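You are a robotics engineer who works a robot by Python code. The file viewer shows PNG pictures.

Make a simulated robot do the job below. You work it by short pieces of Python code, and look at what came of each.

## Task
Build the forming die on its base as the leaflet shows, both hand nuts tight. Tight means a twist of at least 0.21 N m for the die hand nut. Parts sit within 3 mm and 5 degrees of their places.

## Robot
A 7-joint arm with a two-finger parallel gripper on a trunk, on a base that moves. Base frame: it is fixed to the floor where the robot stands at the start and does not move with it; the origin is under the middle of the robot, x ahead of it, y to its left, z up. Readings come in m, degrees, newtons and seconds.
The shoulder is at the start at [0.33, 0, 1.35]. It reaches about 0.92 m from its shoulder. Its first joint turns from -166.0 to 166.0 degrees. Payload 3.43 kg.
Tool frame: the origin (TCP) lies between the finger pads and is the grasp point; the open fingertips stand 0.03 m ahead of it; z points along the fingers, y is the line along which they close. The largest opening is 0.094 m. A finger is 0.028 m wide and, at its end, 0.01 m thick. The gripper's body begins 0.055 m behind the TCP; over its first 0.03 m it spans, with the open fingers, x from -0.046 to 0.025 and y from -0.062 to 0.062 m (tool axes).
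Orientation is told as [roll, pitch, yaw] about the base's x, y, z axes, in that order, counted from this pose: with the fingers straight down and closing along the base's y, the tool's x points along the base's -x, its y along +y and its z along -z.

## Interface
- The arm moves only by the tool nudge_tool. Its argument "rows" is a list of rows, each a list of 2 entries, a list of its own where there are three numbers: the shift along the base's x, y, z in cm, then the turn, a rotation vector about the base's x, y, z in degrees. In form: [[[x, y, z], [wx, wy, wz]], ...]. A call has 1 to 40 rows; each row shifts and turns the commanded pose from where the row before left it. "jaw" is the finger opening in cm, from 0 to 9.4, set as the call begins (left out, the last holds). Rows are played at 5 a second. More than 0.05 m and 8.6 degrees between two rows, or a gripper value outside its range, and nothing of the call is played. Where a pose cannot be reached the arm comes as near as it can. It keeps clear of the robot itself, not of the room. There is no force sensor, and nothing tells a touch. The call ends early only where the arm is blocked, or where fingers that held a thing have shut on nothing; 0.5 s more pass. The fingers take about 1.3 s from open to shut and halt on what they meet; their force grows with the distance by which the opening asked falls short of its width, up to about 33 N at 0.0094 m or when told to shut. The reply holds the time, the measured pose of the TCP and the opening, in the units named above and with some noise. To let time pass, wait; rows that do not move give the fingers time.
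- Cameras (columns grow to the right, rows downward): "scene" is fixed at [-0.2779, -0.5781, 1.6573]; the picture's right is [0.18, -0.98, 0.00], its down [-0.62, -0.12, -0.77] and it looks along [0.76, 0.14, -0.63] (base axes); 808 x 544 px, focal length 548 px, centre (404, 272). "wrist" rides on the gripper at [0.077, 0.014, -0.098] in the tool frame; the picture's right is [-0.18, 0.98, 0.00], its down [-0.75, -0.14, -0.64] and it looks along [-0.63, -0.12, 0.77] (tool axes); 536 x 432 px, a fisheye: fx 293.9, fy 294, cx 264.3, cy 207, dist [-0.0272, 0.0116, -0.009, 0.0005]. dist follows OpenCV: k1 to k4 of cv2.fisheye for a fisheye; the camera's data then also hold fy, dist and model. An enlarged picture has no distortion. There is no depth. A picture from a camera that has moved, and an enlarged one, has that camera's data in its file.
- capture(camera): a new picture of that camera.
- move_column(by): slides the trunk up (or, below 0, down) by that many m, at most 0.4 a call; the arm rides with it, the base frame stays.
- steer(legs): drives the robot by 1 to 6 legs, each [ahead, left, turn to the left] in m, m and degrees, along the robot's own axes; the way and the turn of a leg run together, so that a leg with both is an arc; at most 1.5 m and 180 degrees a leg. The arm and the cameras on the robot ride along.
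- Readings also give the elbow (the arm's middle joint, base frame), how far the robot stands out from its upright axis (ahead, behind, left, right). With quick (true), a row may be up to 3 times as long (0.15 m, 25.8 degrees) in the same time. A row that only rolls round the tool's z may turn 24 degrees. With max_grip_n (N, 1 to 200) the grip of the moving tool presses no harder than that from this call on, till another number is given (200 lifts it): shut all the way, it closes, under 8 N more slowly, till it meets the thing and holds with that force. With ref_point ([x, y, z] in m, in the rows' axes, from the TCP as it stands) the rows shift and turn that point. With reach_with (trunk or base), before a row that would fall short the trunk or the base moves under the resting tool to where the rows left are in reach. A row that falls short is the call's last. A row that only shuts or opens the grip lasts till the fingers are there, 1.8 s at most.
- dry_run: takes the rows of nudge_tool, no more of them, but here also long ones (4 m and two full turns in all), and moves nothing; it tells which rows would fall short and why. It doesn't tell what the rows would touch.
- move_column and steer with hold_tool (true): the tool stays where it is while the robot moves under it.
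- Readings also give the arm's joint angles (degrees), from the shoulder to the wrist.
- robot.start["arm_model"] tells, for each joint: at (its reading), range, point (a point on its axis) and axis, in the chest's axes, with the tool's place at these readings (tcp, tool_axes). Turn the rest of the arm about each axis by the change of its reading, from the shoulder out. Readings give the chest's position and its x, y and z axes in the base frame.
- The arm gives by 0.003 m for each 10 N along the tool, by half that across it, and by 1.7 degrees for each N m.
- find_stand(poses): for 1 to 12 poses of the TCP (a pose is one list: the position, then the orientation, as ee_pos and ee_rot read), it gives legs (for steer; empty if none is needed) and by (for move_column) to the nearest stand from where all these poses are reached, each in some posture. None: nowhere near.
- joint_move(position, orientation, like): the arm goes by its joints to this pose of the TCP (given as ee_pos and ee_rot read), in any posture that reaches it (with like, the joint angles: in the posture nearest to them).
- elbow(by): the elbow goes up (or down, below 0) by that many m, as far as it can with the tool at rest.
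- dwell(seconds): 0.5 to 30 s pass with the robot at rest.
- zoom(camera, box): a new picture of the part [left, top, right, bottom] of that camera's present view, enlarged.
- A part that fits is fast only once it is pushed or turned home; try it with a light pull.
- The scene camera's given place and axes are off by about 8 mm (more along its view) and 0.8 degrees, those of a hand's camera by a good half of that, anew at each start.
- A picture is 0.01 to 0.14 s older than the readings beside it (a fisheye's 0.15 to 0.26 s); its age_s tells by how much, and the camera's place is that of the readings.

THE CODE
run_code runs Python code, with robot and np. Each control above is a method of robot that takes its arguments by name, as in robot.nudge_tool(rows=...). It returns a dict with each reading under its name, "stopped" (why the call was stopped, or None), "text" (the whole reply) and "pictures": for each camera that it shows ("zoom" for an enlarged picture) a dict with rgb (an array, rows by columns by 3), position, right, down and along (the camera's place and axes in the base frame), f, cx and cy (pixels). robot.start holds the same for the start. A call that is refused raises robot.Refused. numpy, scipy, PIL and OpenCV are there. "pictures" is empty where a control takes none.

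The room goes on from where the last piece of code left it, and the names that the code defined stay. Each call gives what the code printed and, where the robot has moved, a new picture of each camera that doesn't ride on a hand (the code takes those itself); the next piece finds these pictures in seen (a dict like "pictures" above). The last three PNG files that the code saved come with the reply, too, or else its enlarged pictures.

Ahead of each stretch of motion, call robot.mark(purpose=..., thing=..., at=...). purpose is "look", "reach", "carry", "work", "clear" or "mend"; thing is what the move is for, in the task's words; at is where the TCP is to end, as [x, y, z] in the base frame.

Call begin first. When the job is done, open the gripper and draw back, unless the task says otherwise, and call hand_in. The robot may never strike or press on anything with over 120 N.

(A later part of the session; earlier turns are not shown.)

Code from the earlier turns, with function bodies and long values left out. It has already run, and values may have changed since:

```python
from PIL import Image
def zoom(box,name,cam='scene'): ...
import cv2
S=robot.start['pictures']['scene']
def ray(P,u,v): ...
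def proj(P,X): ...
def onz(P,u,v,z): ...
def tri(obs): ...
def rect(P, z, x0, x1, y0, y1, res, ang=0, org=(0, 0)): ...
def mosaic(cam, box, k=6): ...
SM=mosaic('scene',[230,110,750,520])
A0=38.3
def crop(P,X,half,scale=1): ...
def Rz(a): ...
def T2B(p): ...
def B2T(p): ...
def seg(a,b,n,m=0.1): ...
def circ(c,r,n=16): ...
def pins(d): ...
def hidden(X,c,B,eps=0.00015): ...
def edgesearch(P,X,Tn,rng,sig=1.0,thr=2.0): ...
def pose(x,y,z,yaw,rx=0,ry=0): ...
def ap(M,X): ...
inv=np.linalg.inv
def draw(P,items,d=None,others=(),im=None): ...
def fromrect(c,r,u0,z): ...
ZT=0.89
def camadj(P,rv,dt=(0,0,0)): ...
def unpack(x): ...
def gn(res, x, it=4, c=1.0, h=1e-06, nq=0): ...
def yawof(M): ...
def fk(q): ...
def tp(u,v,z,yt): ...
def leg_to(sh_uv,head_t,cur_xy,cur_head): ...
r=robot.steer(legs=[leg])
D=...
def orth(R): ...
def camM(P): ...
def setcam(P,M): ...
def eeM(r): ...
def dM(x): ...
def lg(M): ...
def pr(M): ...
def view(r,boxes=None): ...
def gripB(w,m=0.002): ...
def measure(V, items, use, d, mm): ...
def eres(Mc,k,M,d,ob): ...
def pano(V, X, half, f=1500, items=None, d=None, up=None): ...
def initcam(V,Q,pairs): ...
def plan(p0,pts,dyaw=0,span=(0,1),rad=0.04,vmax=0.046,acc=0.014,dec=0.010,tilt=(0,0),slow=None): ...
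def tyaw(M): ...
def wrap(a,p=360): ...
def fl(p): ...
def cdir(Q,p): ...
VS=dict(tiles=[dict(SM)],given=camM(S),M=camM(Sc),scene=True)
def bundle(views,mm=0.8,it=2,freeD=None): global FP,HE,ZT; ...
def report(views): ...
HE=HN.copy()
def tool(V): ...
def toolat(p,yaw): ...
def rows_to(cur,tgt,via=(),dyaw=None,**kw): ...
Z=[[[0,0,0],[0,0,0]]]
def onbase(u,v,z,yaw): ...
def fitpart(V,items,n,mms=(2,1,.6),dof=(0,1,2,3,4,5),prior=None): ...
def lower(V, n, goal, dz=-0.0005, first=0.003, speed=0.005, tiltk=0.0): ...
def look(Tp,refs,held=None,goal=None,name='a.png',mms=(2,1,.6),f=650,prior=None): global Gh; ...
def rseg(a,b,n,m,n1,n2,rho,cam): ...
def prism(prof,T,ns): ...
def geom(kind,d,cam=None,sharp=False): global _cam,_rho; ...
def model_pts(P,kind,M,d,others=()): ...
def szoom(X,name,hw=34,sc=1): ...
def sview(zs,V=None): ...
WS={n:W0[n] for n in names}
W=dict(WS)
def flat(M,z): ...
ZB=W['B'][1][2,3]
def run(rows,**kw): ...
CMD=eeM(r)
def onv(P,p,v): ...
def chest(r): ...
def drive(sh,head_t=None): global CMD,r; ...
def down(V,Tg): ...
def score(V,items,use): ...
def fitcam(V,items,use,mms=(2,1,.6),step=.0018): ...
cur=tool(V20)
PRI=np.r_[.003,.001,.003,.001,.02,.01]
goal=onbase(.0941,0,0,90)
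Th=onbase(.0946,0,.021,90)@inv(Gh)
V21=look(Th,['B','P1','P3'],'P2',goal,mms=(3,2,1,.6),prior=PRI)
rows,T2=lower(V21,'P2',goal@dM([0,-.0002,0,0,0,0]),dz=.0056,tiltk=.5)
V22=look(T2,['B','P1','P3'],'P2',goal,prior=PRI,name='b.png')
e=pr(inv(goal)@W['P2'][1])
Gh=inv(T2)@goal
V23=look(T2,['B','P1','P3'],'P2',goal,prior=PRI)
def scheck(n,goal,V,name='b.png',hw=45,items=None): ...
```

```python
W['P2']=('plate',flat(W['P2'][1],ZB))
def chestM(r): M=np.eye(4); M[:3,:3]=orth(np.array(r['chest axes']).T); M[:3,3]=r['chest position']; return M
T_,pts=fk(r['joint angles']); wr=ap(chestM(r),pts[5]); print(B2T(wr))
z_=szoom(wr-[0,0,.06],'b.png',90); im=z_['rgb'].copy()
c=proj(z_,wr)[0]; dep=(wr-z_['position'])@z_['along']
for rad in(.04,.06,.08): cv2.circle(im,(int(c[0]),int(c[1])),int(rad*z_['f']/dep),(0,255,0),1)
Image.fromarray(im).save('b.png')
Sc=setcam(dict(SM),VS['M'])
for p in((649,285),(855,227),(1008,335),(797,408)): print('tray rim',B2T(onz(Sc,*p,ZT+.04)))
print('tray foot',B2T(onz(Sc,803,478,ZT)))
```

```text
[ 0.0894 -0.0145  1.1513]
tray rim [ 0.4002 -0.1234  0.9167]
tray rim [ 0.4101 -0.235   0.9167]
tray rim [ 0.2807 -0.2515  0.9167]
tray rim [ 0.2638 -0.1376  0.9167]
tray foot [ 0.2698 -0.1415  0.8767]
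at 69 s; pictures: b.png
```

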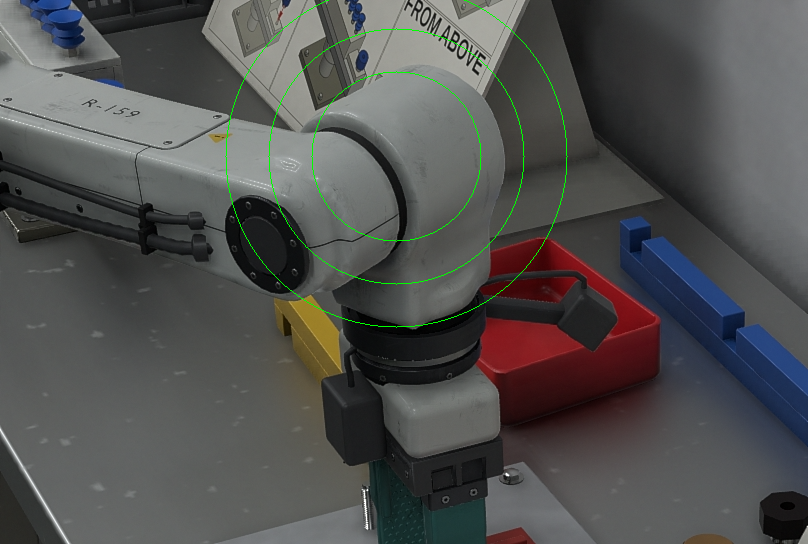

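```python
cur=tool(V23)
Tg=toolat(W['R2'][1][:3,3]+[0,0,.050],yawof(W['R2'][1]))@dM([.0008,.0003,0,0,0,0]); Th=Tg.copy(); Th[2,3]+=.032
rows=rows_to(cur,Th,via=[np.r_[cur[:2,3],1.0],np.r_[Th[:2,3],1.0]],rad=.035,span=(.1,.85))+Z*2
print(robot.dry_run(rows=rows+[[[0,0,-3.4],[0,0,0]]])['text'],np.array(rows)[:4,0])
robot.mark(purpose='reach',thing='far blue rail',at=fl(Tg[:3,3]))
run(rows,jaw=3.2)
V24=look(Th,['R2'],mms=(3,2,1,.6))
```

```text
every row is in reach [[ 0.      0.      0.7401]
 [ 0.0315 -0.0112  1.9895]
 [ 1.5577 -0.5546  2.5354]
 [ 2.9462 -1.0491  0.3293]]
20 rows; stopped None t 72.8 tab [ 0.2668 -0.2958  0.9588] rot [0.1, 0.1, 37.3] jaw 0.0316 q [-29.1, 77.0, 101.6, 63.3, 96.7, 74.0, 73.8] chest z 1.35
  read-cmd mm [0.  1.1 0. ] deg [0.09 0.09 0.01]
  elbow [0.2661 0.0347 1.2582]
fitcam scores [133, 132, 132, 132, 132, 80, 80, 80, 79] med 0.3
tool vs plan [ 1.38  1.96  0.3  -0.11  0.06  0.22] vs cmd [ 1.89 -1.46  0.42 -0.14 -0.02 -0.1 ] vs read [ 2.55 -2.31  0.45 -0.01 -0.04 -0.1 ]
at 73 s; pictures: scene, a.png
```

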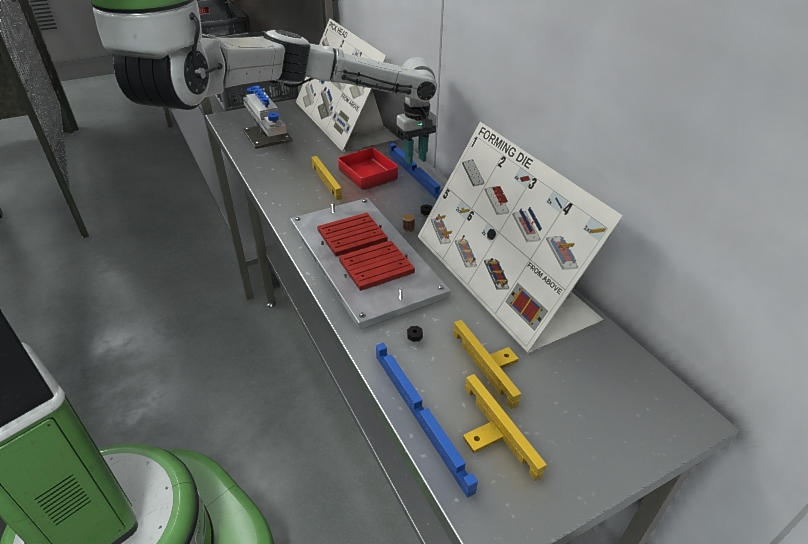

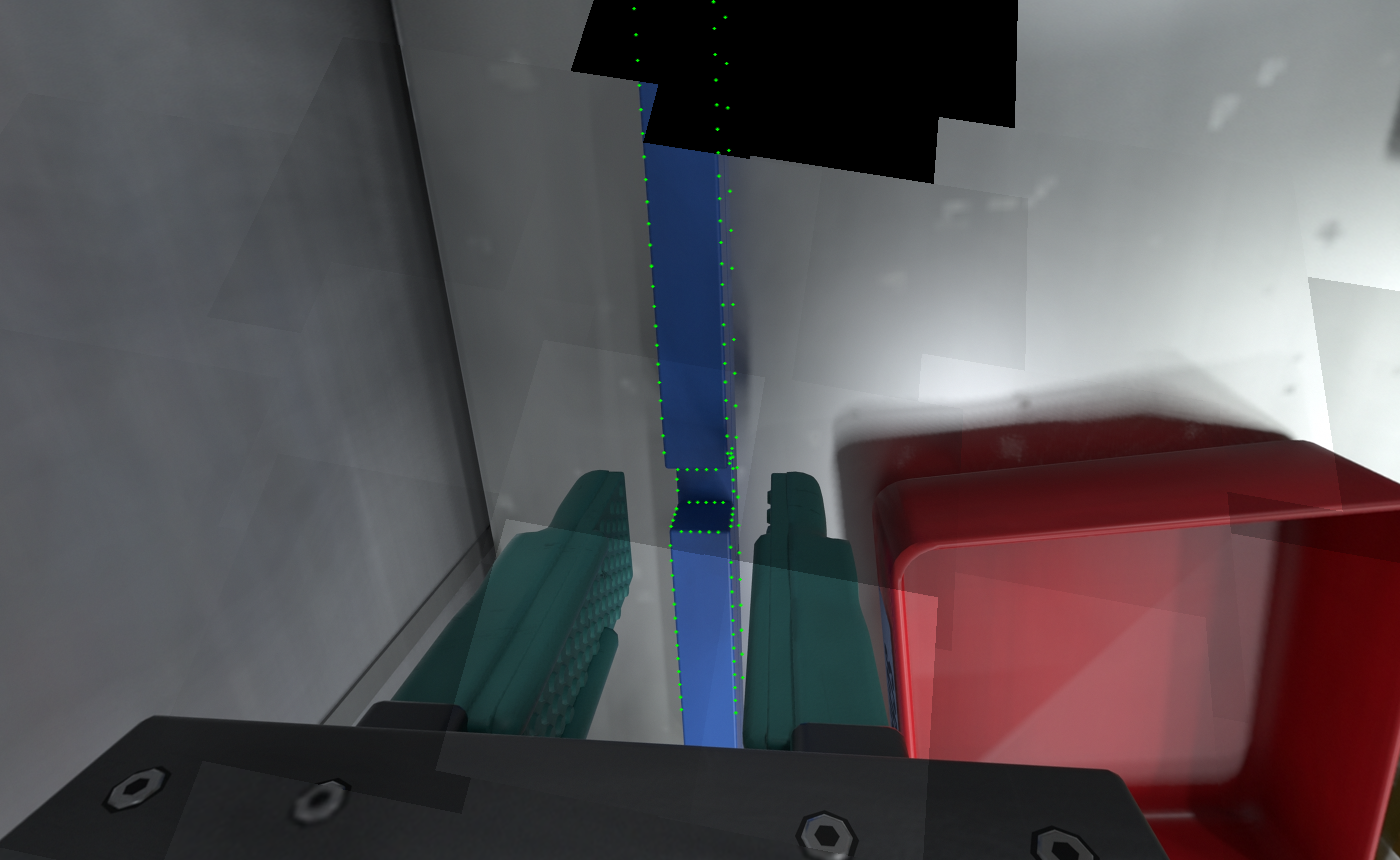

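```python
run(down(V24,Tg)); run(Z,jaw=0)
V25=look(Tg,['R2']); cur=tool(V25); Gh=inv(cur)@W['R2'][1]; print(pr(Gh))
z_=szoom(W['R2'][1][:3,3]+[0,0,.02],'b.png',45)
```

```text
5 rows; stopped None t 74.1 tab [ 0.2682 -0.2977  0.9282] rot [0.1, 0.1, 37.3] jaw 0.0316 q [-26.7, 74.4, 102.3, 57.8, 97.1, 71.5, 76.4] chest z 1.3501
  read-cmd mm [0.  1.2 1.1] deg [ 0.14  0.2  -0.22]
  elbow [0.2457 0.0268 1.243 ]
1 rows; stopped None t 75.0 tab [ 0.2682 -0.298   0.9277] rot [0.1, 0.1, 37.5] jaw 0.0159 q [-26.5, 74.3, 102.3, 57.5, 97.0, 71.5, 76.4] chest z 1.3501
  read-cmd mm [0.2 1.  0.6] deg [ 0.14  0.2  -0.02]
  elbow [0.2439 0.0253 1.2429]
fitcam scores [58, 58, 54, 50, 50, 50, 50, 42, 26] med 0.29
tool vs plan [-1.09 -0.19  0.47 -0.08  0.01  0.13] vs cmd [ 0.81 -1.63  0.9  -0.21 -0.01  0.03] vs read [ 1.58 -2.29  1.52  0.02 -0.09  0.01]
[  0.27  -0.18  49.53   0.2  179.99   0.12]
at 75 s; pictures: scene, a.png, b.png
```

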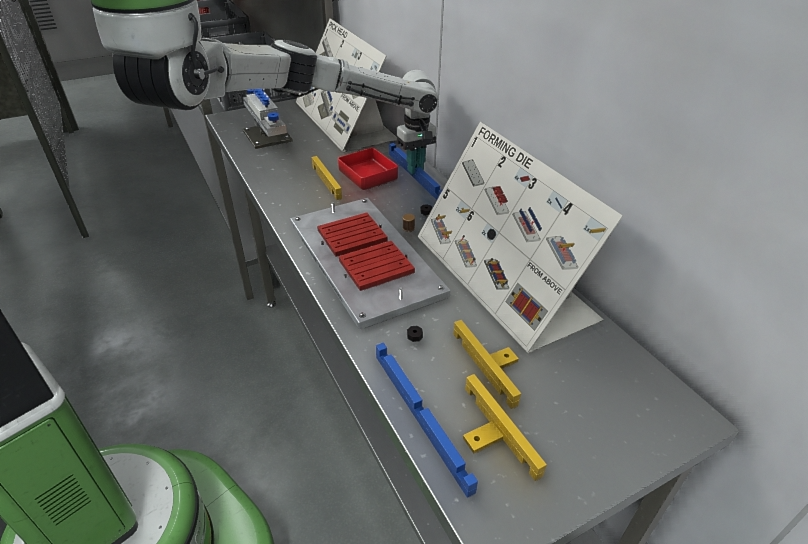

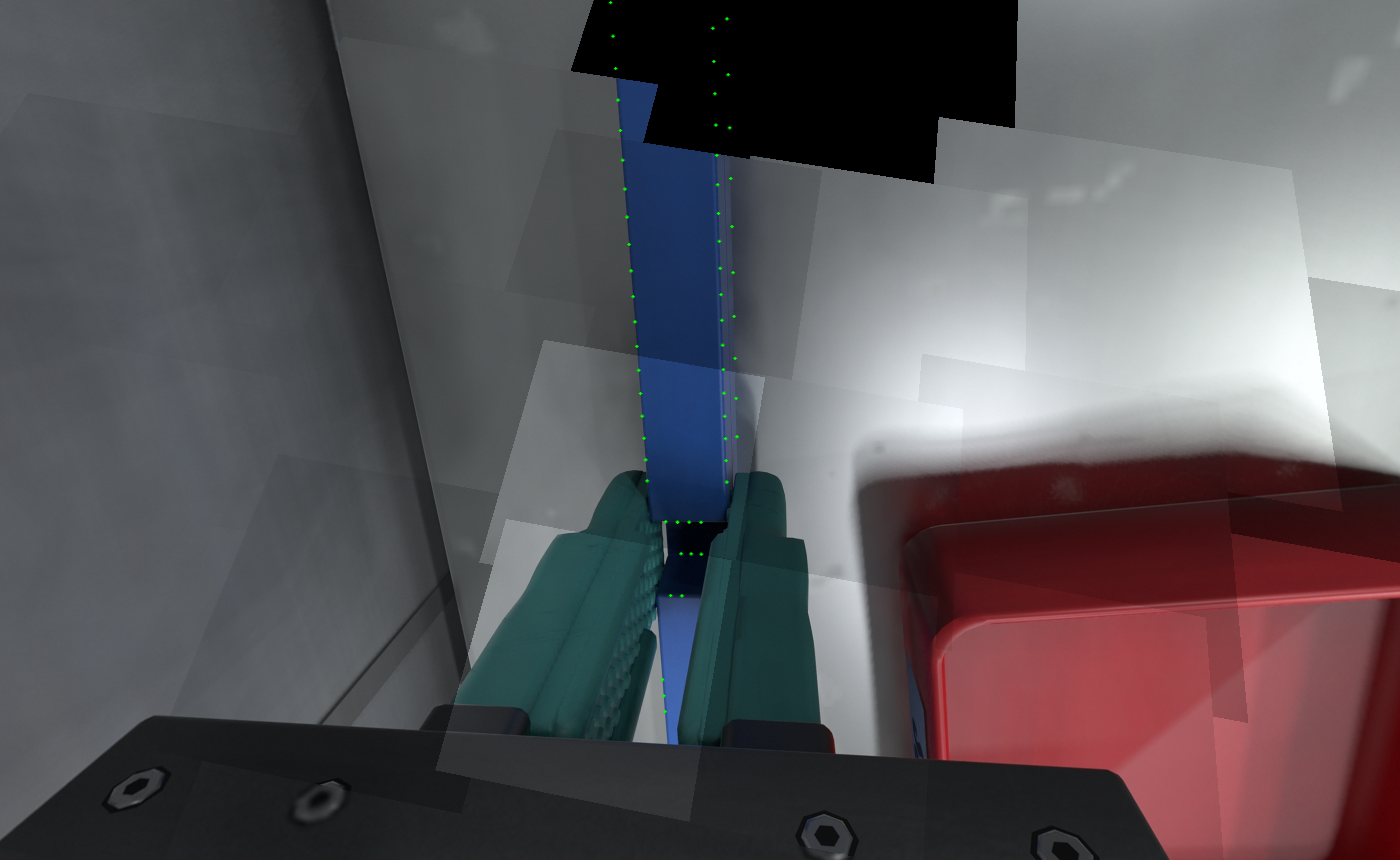

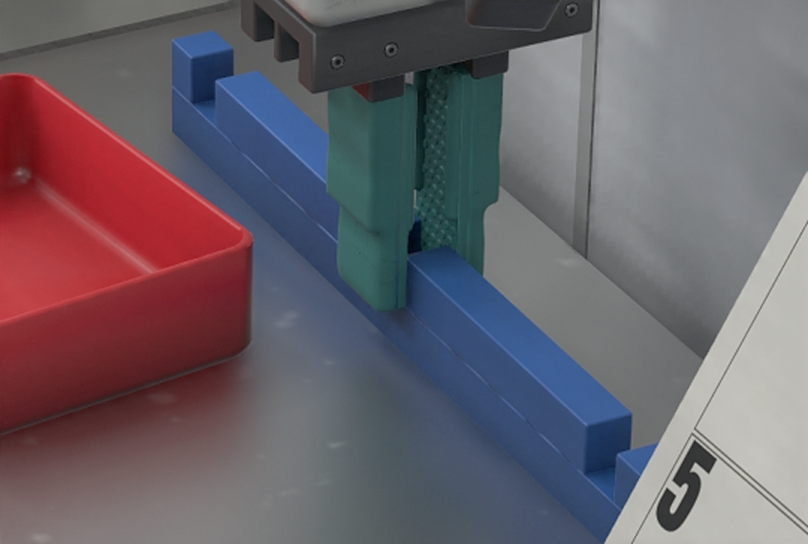

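```python
def stiles(X,hw=(70,60)):
    c=proj(setcam(dict(S),VS['M']),X); lo=c.min(0)-12; hi=c.max(0)+12; T=[]
    for y in np.arange(lo[1],hi[1],84):
        for x in np.arange(lo[0],hi[0],128): T.append(robot.zoom(camera='scene',box=[int(x),int(y),int(x)+134,int(y)+90])['pictures']['zoom'])
    return T
def armB(w): return gripB(w)+[([-.05,-.06,-.26],[.05,.06,-.1]),([.05,-.01,-.14],[.11,.045,-.08])]
def fitboth(V,n,goal,prior=np.r_[.003,.001,.003,.002,.02,.01],name='b.png',mms=(1.5,1,.6),wrist=True):
    global Gh
    k,M=W[n]; M0=M.copy(); X=ap(M,geom(k,D,np.array([0,0,1.]))[0])
    Vs=dict(tiles=stiles(X),M=VS['M'],scene=True,occ=[(armB(V['jaw']),tool(V))])
    vs=[V,Vs] if wrist else [Vs]
    for mm in mms:
        W[n]=(k,M); obs=[(v,measure(v,W,[n],D,mm*(1.4 if v is Vs else 1)).get(n)) for v in vs]; obs=[o for o in obs if o[1] is not None]
        f=lambda x:np.concatenate([eres(v['M'],k,M@dM(x),D,o) for v,o in obs]+[lg(inv(M0)@M@dM(x))/prior])
        x,r_,C=gn(f,np.zeros(6),2,max(.8,mm*.7),nq=6); M=M@dM(x)
    W[n]=(k,M); Gh=inv(tool(V))@M
    print('both',[(len(o[0]),np.median(abs(eres(v['M'],k,M,D,o))).round(2)) for v,o in obs],'part vs goal',pr(inv(goal)@M))
    rad=np.linalg.norm(X-X.mean(0),axis=1).max()
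    Q=pano(Vs,X.mean(0),(500,400),min(450/rad*1.3,8000)); Image.fromarray(draw(Q,[W[n]],others=Vs['occ']+[W[m] for m in W if m!=n])).save(name)
goal=onbase(0,-.074,0,0); Th=onbase(0,-.0745,.021,0)@inv(Gh)
rows=rows_to(cur,Th,via=[np.r_[cur[:2,3],1.012],T2B([.22,-.11,1.012]),np.r_[Th[:2,3],1.005]],rad=[.03,.08,.03],dec=.008,acc=.01)+Z*2
robot.mark(purpose='carry',thing='far blue rail',at=fl((goal@inv(Gh))[:3,3]))
run(rows)
V26=look(Th,['B','P1','P3','P2','P4'],'R2',goal,mms=(3,2,1,.6),prior=PRI); print(pr(Gh))
fitboth(V26,'R2',goal)
```

```text
18 rows; stopped None t 79.0 tab [-0.0043 -0.0898  0.968 ] rot [0.0, 0.2, 38.5] jaw 0.0159 q [-37.6, 71.6, 112.1, 128.6, 118.1, 85.2, 13.5] chest z 1.3481
  read-cmd mm [ 0.4 -0.  -0.4] deg [-0.    0.22  0.19]
  elbow [0.2902 0.0817 1.2207]
fitcam scores [411, 411, 411, 411, 411, 411, 411, 248, 111] med 0.46
tool vs plan [-0.18 -0.78 -1.85  0.25  0.1  -0.26] vs cmd [ 0.65 -2.41 -0.95  0.04  0.09 -0.24] vs read [ 0.99 -2.09 -1.34  0.18 -0.09 -0.04]
fitpart R2 82 med 0.21 moved [ 0.01 -0.05  0.07 -0.05 -0.2  -0.1 ]
part vs goal [ 0.11 -1.55 22.92 -0.31 -0.1   0.16]
[  0.26  -0.23  49.46   0.04 179.79   0.2 ]
both [(67, np.float64(0.8)), (153, np.float64(0.22))] part vs goal [ 1.89 -1.72 19.82 -0.26 -0.36  0.29]
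at 79 s; pictures: scene, a.png, b.png
```

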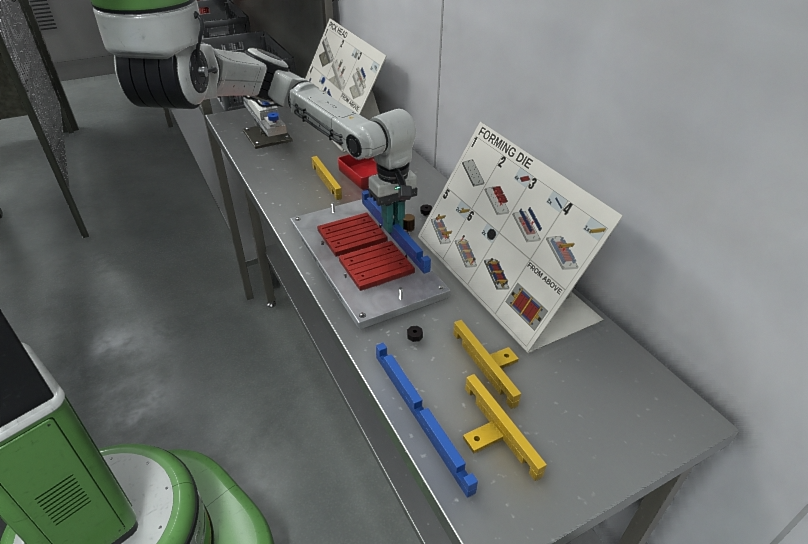

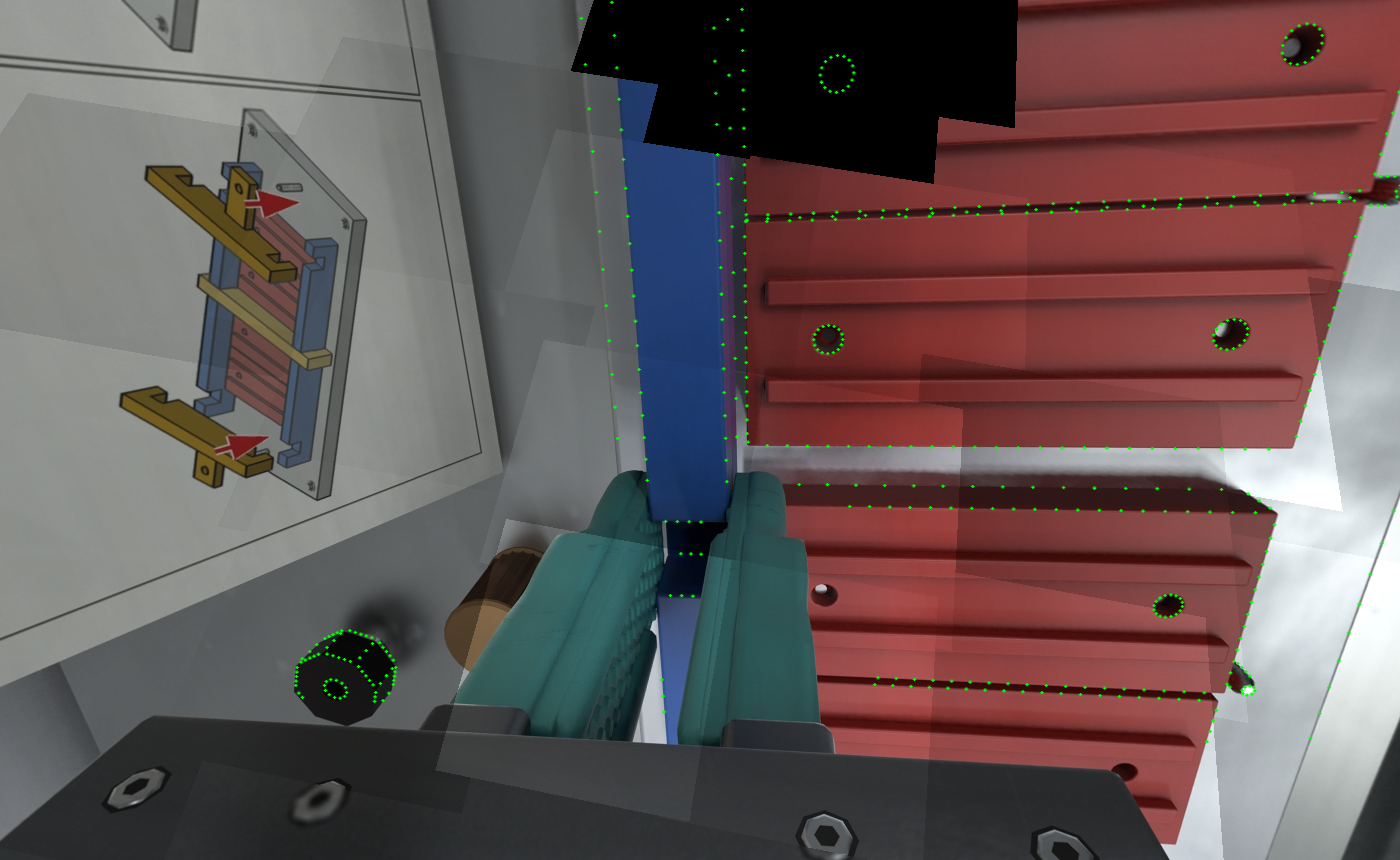

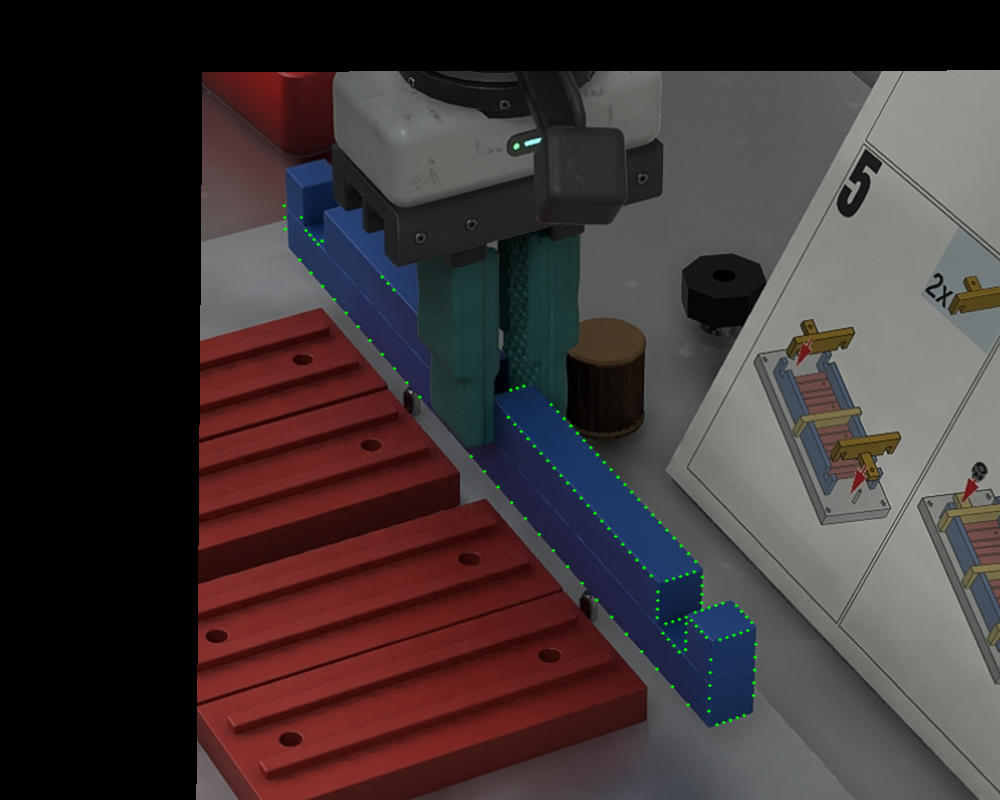

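```python
def fitboth(V,n,goal,G0,prior=np.r_[.0005,.0003,.0005,.002,.01,.005],name='b.png',mms=(2,1,.6)):
    # G0: part in tool at the grasp; the scene frame is later, so the hand may have sunk by dz
    global Gh
    k=W[n][0]; M0=tool(V)@G0; M=M0.copy(); X=ap(M,geom(k,D,np.array([0,0,1.]))[0])
    Vs=dict(tiles=stiles(X),M=VS['M'],scene=True,occ=[(armB(V['jaw']),tool(V))]); dz=0
    up=lambda z:dM([0,0,z,0,0,0])
    for mm in mms:
        W[n]=(k,M); o1=measure(V,W,[n],D,min(mm,1))[n]; W[n]=(k,up(dz)@M); o2=measure(Vs,W,[n],D,mm*1.4)[n]
        f=lambda x:np.r_[eres(V['M'],k,M@dM(x),D,o1),eres(Vs['M'],k,up(x[6])@M@dM(x),D,o2),lg(inv(M0)@M@dM(x))/prior*2]
        x,r_,C=gn(f,np.r_[np.zeros(6),dz],2,max(.8,mm*.7),nq=6); M=M@dM(x); dz=x[6]
    Gh=inv(tool(V))@M
    print('both',len(o1[0]),np.median(abs(r_[:len(o1[0])])).round(2),len(o2[0]),np.median(abs(r_[len(o1[0]):])).round(2),'dz',round(dz*1000,2),'in hand',pr(inv(M0)@M))
    M=up(dz)@M; V['M']=up(dz)@V['M']; W[n]=(k,M); print('part vs goal',pr(inv(goal)@M))
    rad=np.linalg.norm(X-X.mean(0),axis=1).max()
    Q=pano(Vs,X.mean(0),(450,350),min(450/rad*1.4,8000)); Image.fromarray(draw(Q,[W[n]],others=Vs['occ']+[W[m] for m in W if m!=n])).save(name)
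G0=inv(tool(V25))@WS['R2'][1]
fitboth(V26,'R2',goal,G0)
```

```text
both 76 0.27 154 0.21 dz -2.93 in hand [ 0.1  -0.08  0.02 -0.04 -0.02 -0.17]
part vs goal [ 0.19 -1.58 19.94 -0.3   0.07  0.1 ]
at 79 s; pictures: b.png
```

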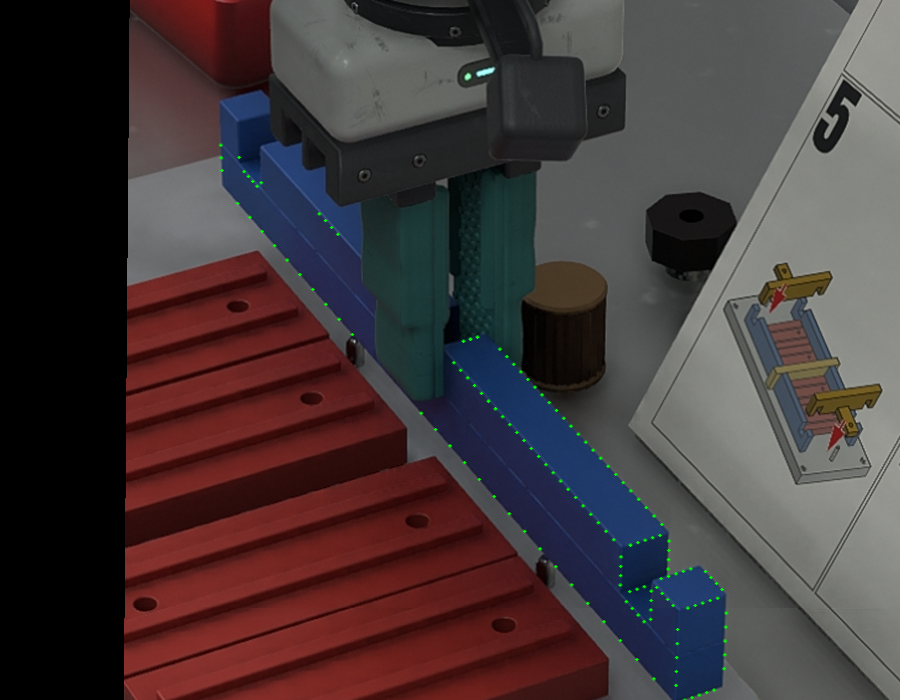

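```python
rows,T2=lower(V26,'R2',goal@dM([0,-.0004,0,0,0,0]),dz=-.0008,speed=.005,first=.002,tiltk=.7)
run(rows+Z)
V27=look(T2@dM([0,0,-.002,0,0,0]),['B','P1','P3','P2','P4'],'R2',goal,prior=PRI)
fitboth(V27,'R2',goal,G0)
```

```text
7 rows; stopped None t 80.5 tab [-0.0051 -0.0872  0.9618] rot [0.2, 0.2, 38.5] jaw 0.016 q [-37.7, 71.0, 113.1, 127.9, 118.9, 84.5, 13.7] chest z 1.3489
  read-cmd mm [-1.   0.8 14.2] deg [-0.04  0.26  0.29]
  elbow [0.2907 0.0815 1.2165]
fitcam scores [123, 95, 90, 85, 85, 83, 83, 78, 68] med 0.36
tool vs plan [-1.25 -0.28  4.96 -0.16  0.09 -0.1 ] vs cmd [-0.6  -2.68  4.93 -0.12  0.18 -0.34] vs read [-0.96 -4.04 19.07  0.   -0.05 -0.05]
fitpart R2 68 med 0.17 moved [-0.05  0.01  0.16  0.01 -0.3   0.04]
part vs goal [ 1.12 -0.52 -3.6   0.08 -0.19  0.14]
both 62 0.19 50 0.19 dz -0.55 in hand [ 0.05 -0.04  0.14  0.01 -0.3  -0.12]
part vs goal [ 1.12 -0.49 -4.18  0.13 -0.16  0.14]
at 81 s; pictures: scene, a.png, b.png
```

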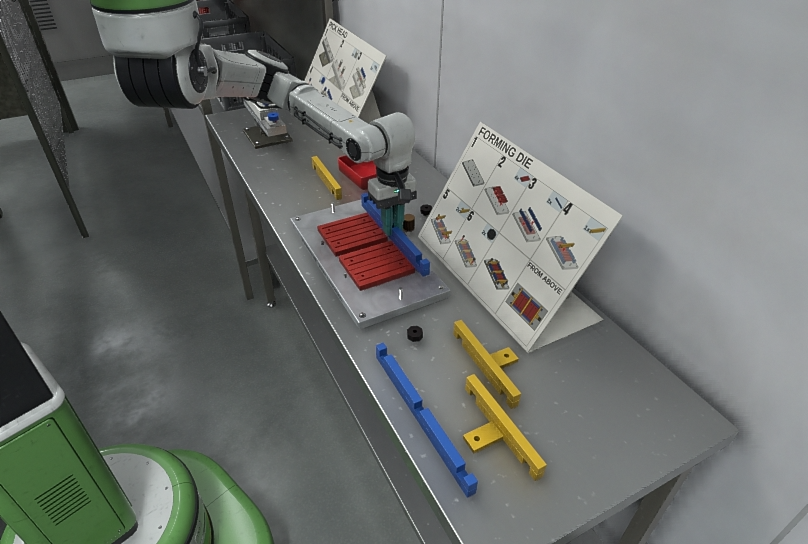

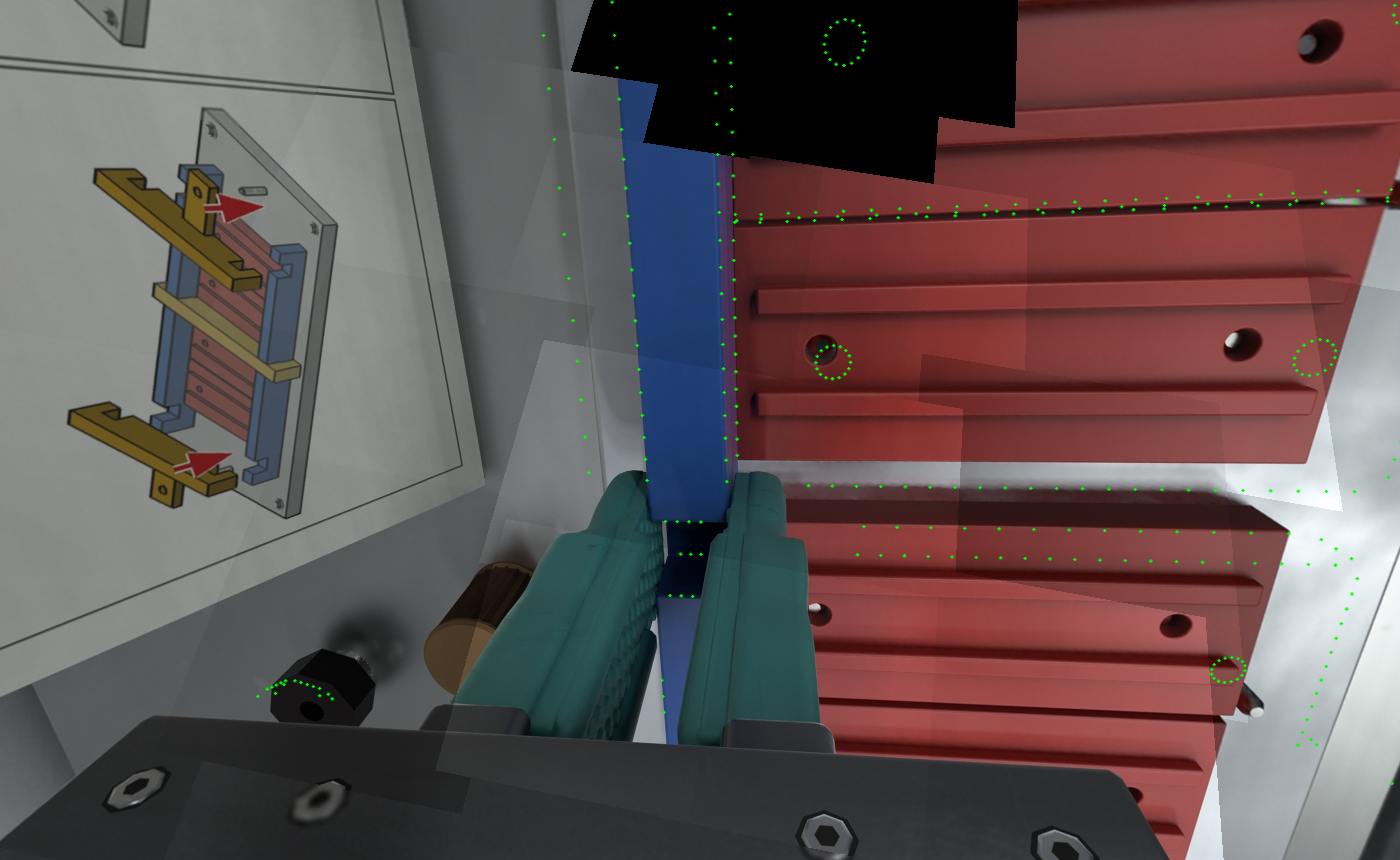

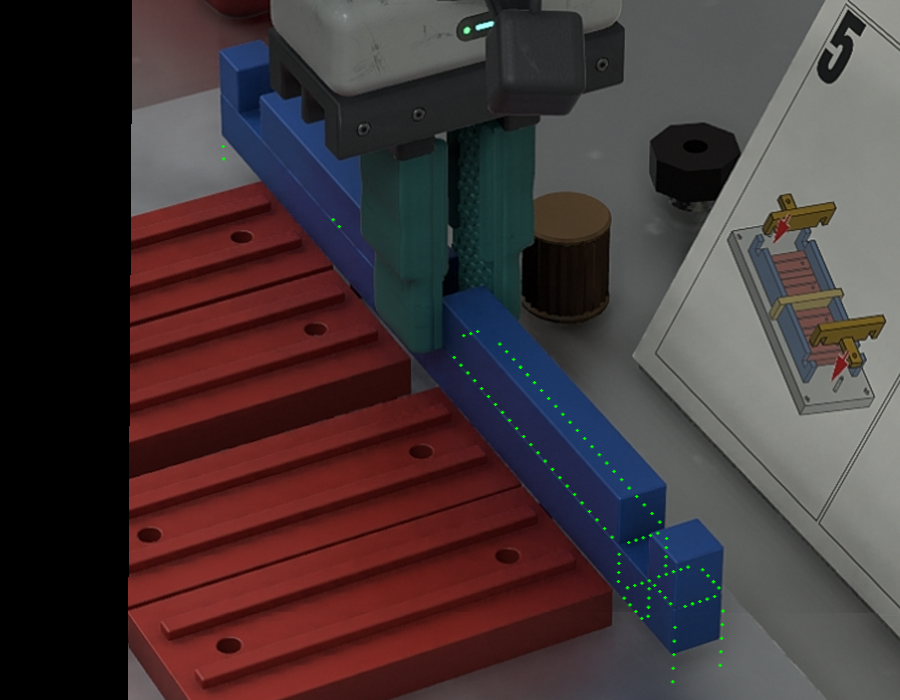

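```python
def est(r):
    M=eeM(r)@dM([.00085,.00035,.0005,0,0,0]); M[:3,3]+=Rz(A0)@[-.00065,-.0022,0]; return M
V27['M']=est(r)@HE; W['R2']=('rail',est(r)@G0)
fitcam(V27,W,['B','P1','P3','P2','P4']); print(pr(inv(est(r))@tool(V27)),pr(inv(CMD)@tool(V27)))
fitboth(V27,'R2',goal,G0)
Q=pano(V27,ap(tool(V27),[.04,0,.04]),(500,430),1300,W,up=tool(V27)[:3,1]); Image.fromarray(Q['ov']).save('a.png')
for n in('P4','P3','P1','P2'): print(n,ap(inv(W['B'][1])@W[n][1],[[-.065,.028,0],[-.065,-.028,0]])[:,:2].ravel()*1000)
print(ap(inv(W['B'][1])@W['R2'][1],[[-.12,.008,0],[0,.008,0],[.12,.008,0]])*1000)
```

```text
fitcam scores [346, 346, 346, 346, 258, 169, 169, 103, 92] med 0.47
[-0.74 -1.08  0.26  0.06 -0.04 -0.06] [  1.06  -1.61 -13.39  -0.06   0.19  -0.35]
both 73 0.26 127 0.31 dz -1.61 in hand [ 0.12 -0.05  0.08  0.06 -0.03 -0.22]
part vs goal [-0.49  0.5  13.01  0.12  0.12  0.06]
P4 [-121.7253  -65.4669  -65.7257  -65.2602]
P3 [-64.4176 -65.4775  -8.4177 -65.516 ]
P1 [  8.5747 -64.5585  64.5747 -64.511 ]
P2 [ 66.8605 -65.3289 122.8605 -65.3475]
[[-120.4972  -65.6346   13.2908]
 [  -0.4975  -65.5034   13.0301]
 [ 119.5021  -65.3721   12.7694]]
at 81 s; pictures: b.png, a.png
```

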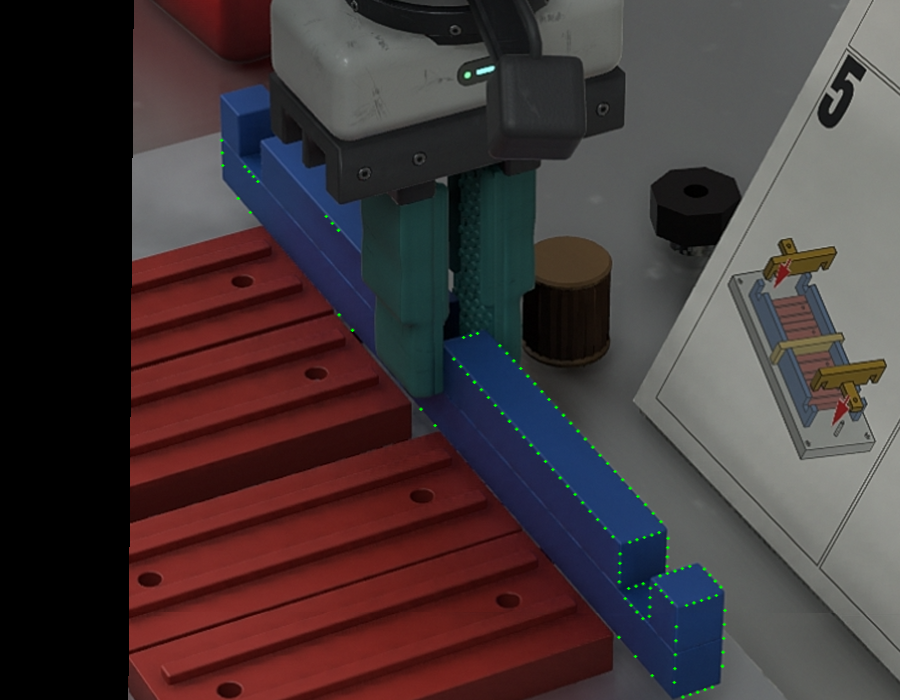

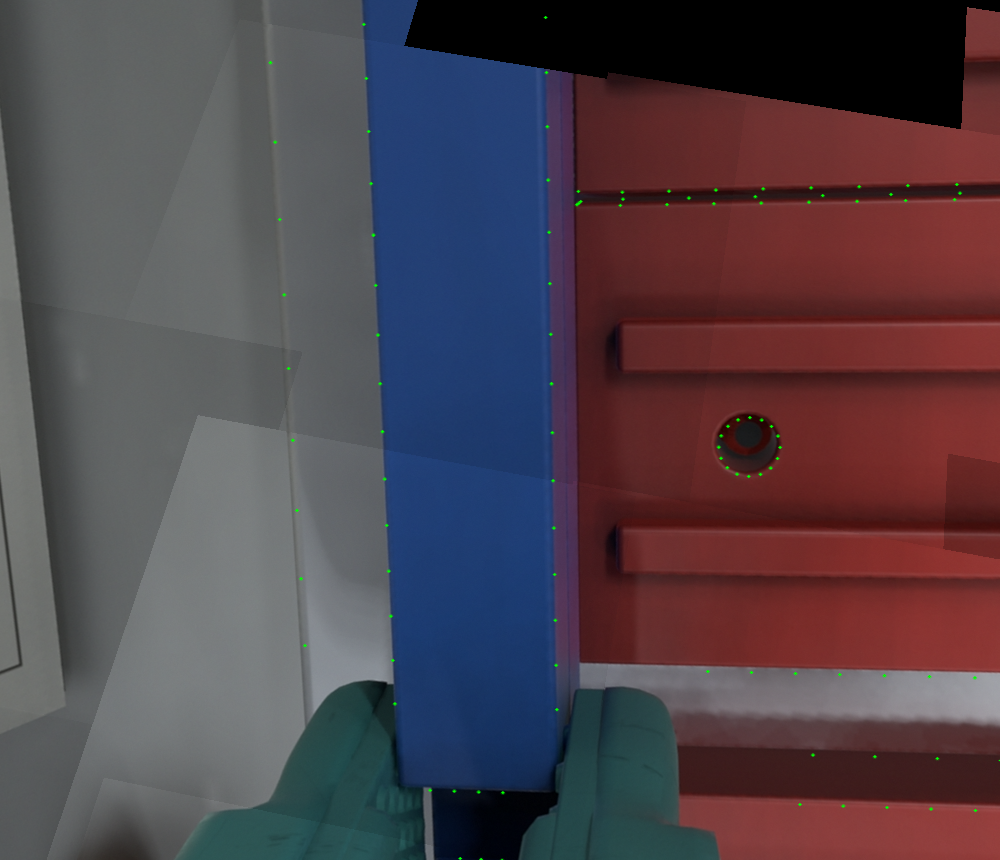

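```python
def trow(du,dv,dz,yaw=0): return [fl(Rz(A0)@np.array([du,dv,dz])/10),[0,0,float(yaw)]]
robot.mark(purpose='mend',thing='far blue rail',at=fl(tool(V27)[:3,3]+[0,0,.002]))
run([trow(0,0,9),trow(0,0,6),trow(.3,-1.0,.5)]+Z*3)
V28=look(est(r),['B','P1','P3','P2','P4'],'R2',goal,prior=PRI)
fitboth(V28,'R2',goal,G0)
```

```text
6 rows; stopped None t 81.8 tab [-0.0029 -0.0884  0.9643] rot [0.0, 0.1, 38.6] jaw 0.0159 q [-37.7, 71.5, 112.9, 128.3, 118.6, 84.5, 13.6] chest z 1.3496
  read-cmd mm [0.6 1.8 1.2] deg [-0.14  0.05  0.39]
  elbow [0.2907 0.0851 1.2174]
fitcam scores [375, 373, 373, 373, 263, 220, 192, 168, 106] med 0.52
tool vs plan [ 0.37 -0.74  0.62  0.08  0.03  0.03] vs cmd [ 0.27 -1.54 -0.04  0.16  0.15 -0.36] vs read [ 1.88 -2.59  1.12  0.08  0.03  0.03]
fitpart R2 82 med 0.14 moved [-0.04  0.05  0.36  0.   -0.29  0.08]
part vs goal [ 0.6  -0.56 17.13 -0.1  -0.21  0.15]
both 75 0.21 148 0.23 dz -1.31 in hand [ 0.13 -0.07  0.29  0.03 -0.11 -0.23]
part vs goal [ 0.65 -0.63 15.68 -0.13 -0.    0.06]
at 82 s; pictures: scene, a.png, b.png
```

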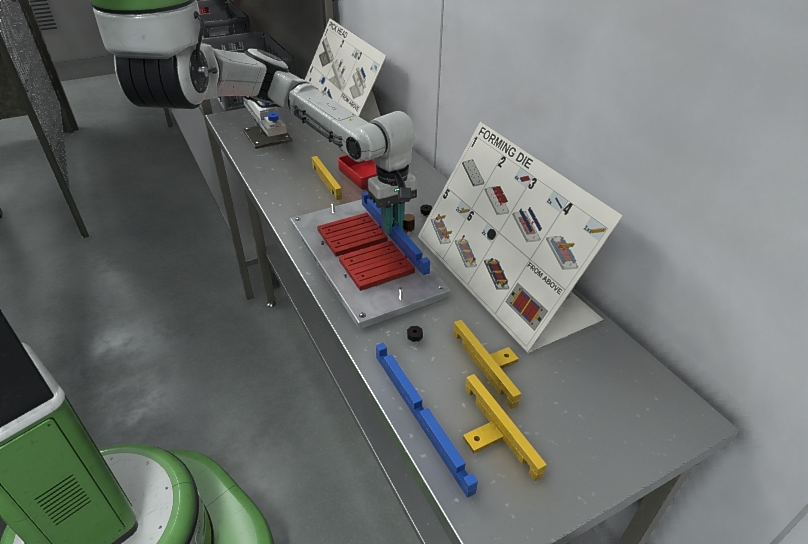

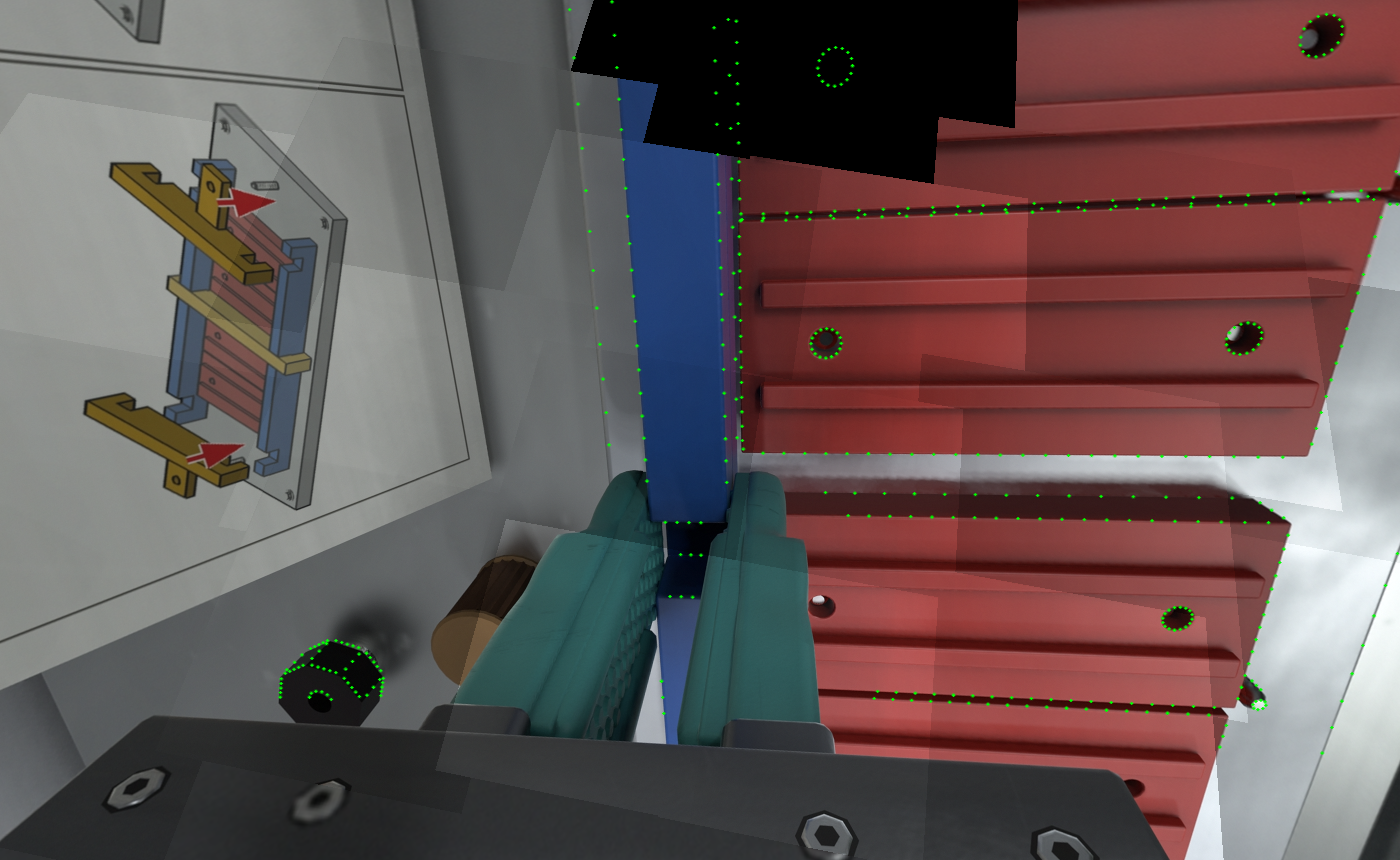

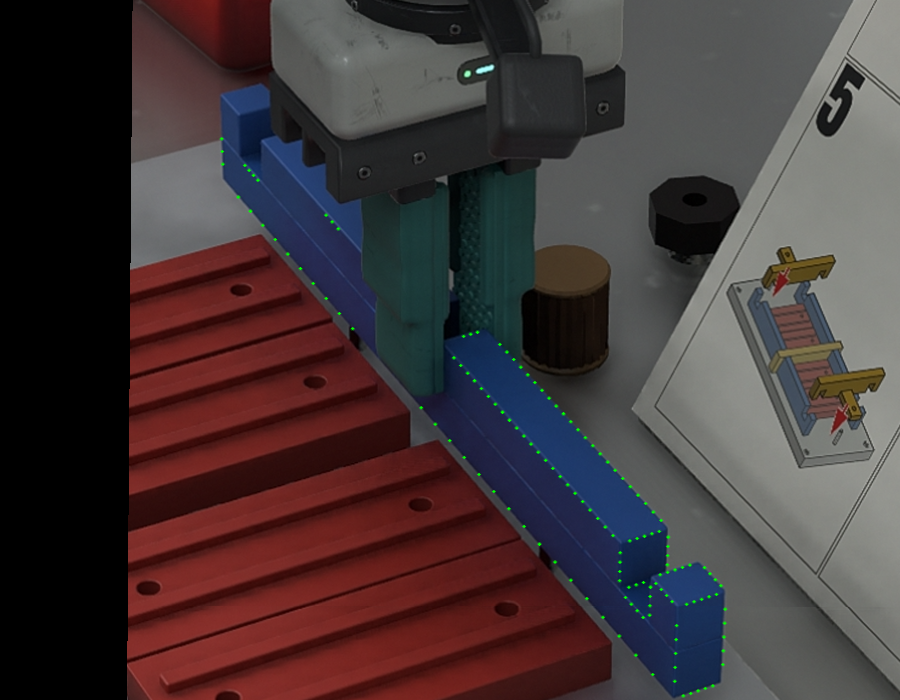

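```python
def lagz(): return (r['ee_pos'][2]-CMD[2,3])*1000
robot.mark(purpose='carry',thing='far blue rail',at=fl((goal@inv(Gh))[:3,3]))
run([trow(-.4,0,-2.5),trow(0,0,-4),trow(0,.2,-4.5)])
assert lagz()<3.2
run([trow(0,.1,-4),trow(0,0,-2.5)]+Z)
V29=look(est(r),['B','P1','P3','P2','P4'],'R2',goal,prior=PRI)
fitboth(V29,'R2',goal,G0)
```

```text
3 rows; stopped None t 82.8 tab [-0.0037 -0.0889  0.9529] rot [0.0, 0.1, 38.6] jaw 0.0159 q [-37.7, 70.7, 114.2, 127.4, 120.0, 83.7, 13.9] chest z 1.3496
  read-cmd mm [0.7 1.1 0.8] deg [-0.14  0.05  0.39]
  elbow [0.288  0.0844 1.2119]
3 rows; stopped None t 83.5 tab [-0.0035 -0.0888  0.9473] rot [0.0, 0.1, 38.6] jaw 0.0159 q [-37.6, 70.3, 114.8, 126.8, 120.6, 83.2, 14.0] chest z 1.3497
  read-cmd mm [0.9 1.2 1.7] deg [-0.14  0.05  0.39]
  elbow [0.2897 0.0833 1.2099]
fitcam scores [302, 302, 291, 290, 261, 203, 148, 136, 94] med 0.5
tool vs plan [-0.09  0.06 -1.38  0.08 -0.    0.04] vs cmd [-0.06 -1.38 -2.54  0.15  0.13 -0.35] vs read [ 1.42 -1.79 -0.88  0.08 -0.    0.04]
fitpart R2 68 med 0.18 moved [-0.07  0.07  0.17  0.01 -0.21  0.09]
part vs goal [ 0.53 -0.1   2.16 -0.11 -0.23  0.14]
both 60 0.22 127 0.18 dz -2.85 in hand [ 0.05 -0.07  0.21  0.02 -0.07 -0.2 ]
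part vs goal [ 0.53 -0.16 -0.94 -0.13  0.02  0.08]
at 84 s; pictures: scene, a.png, b.png
```

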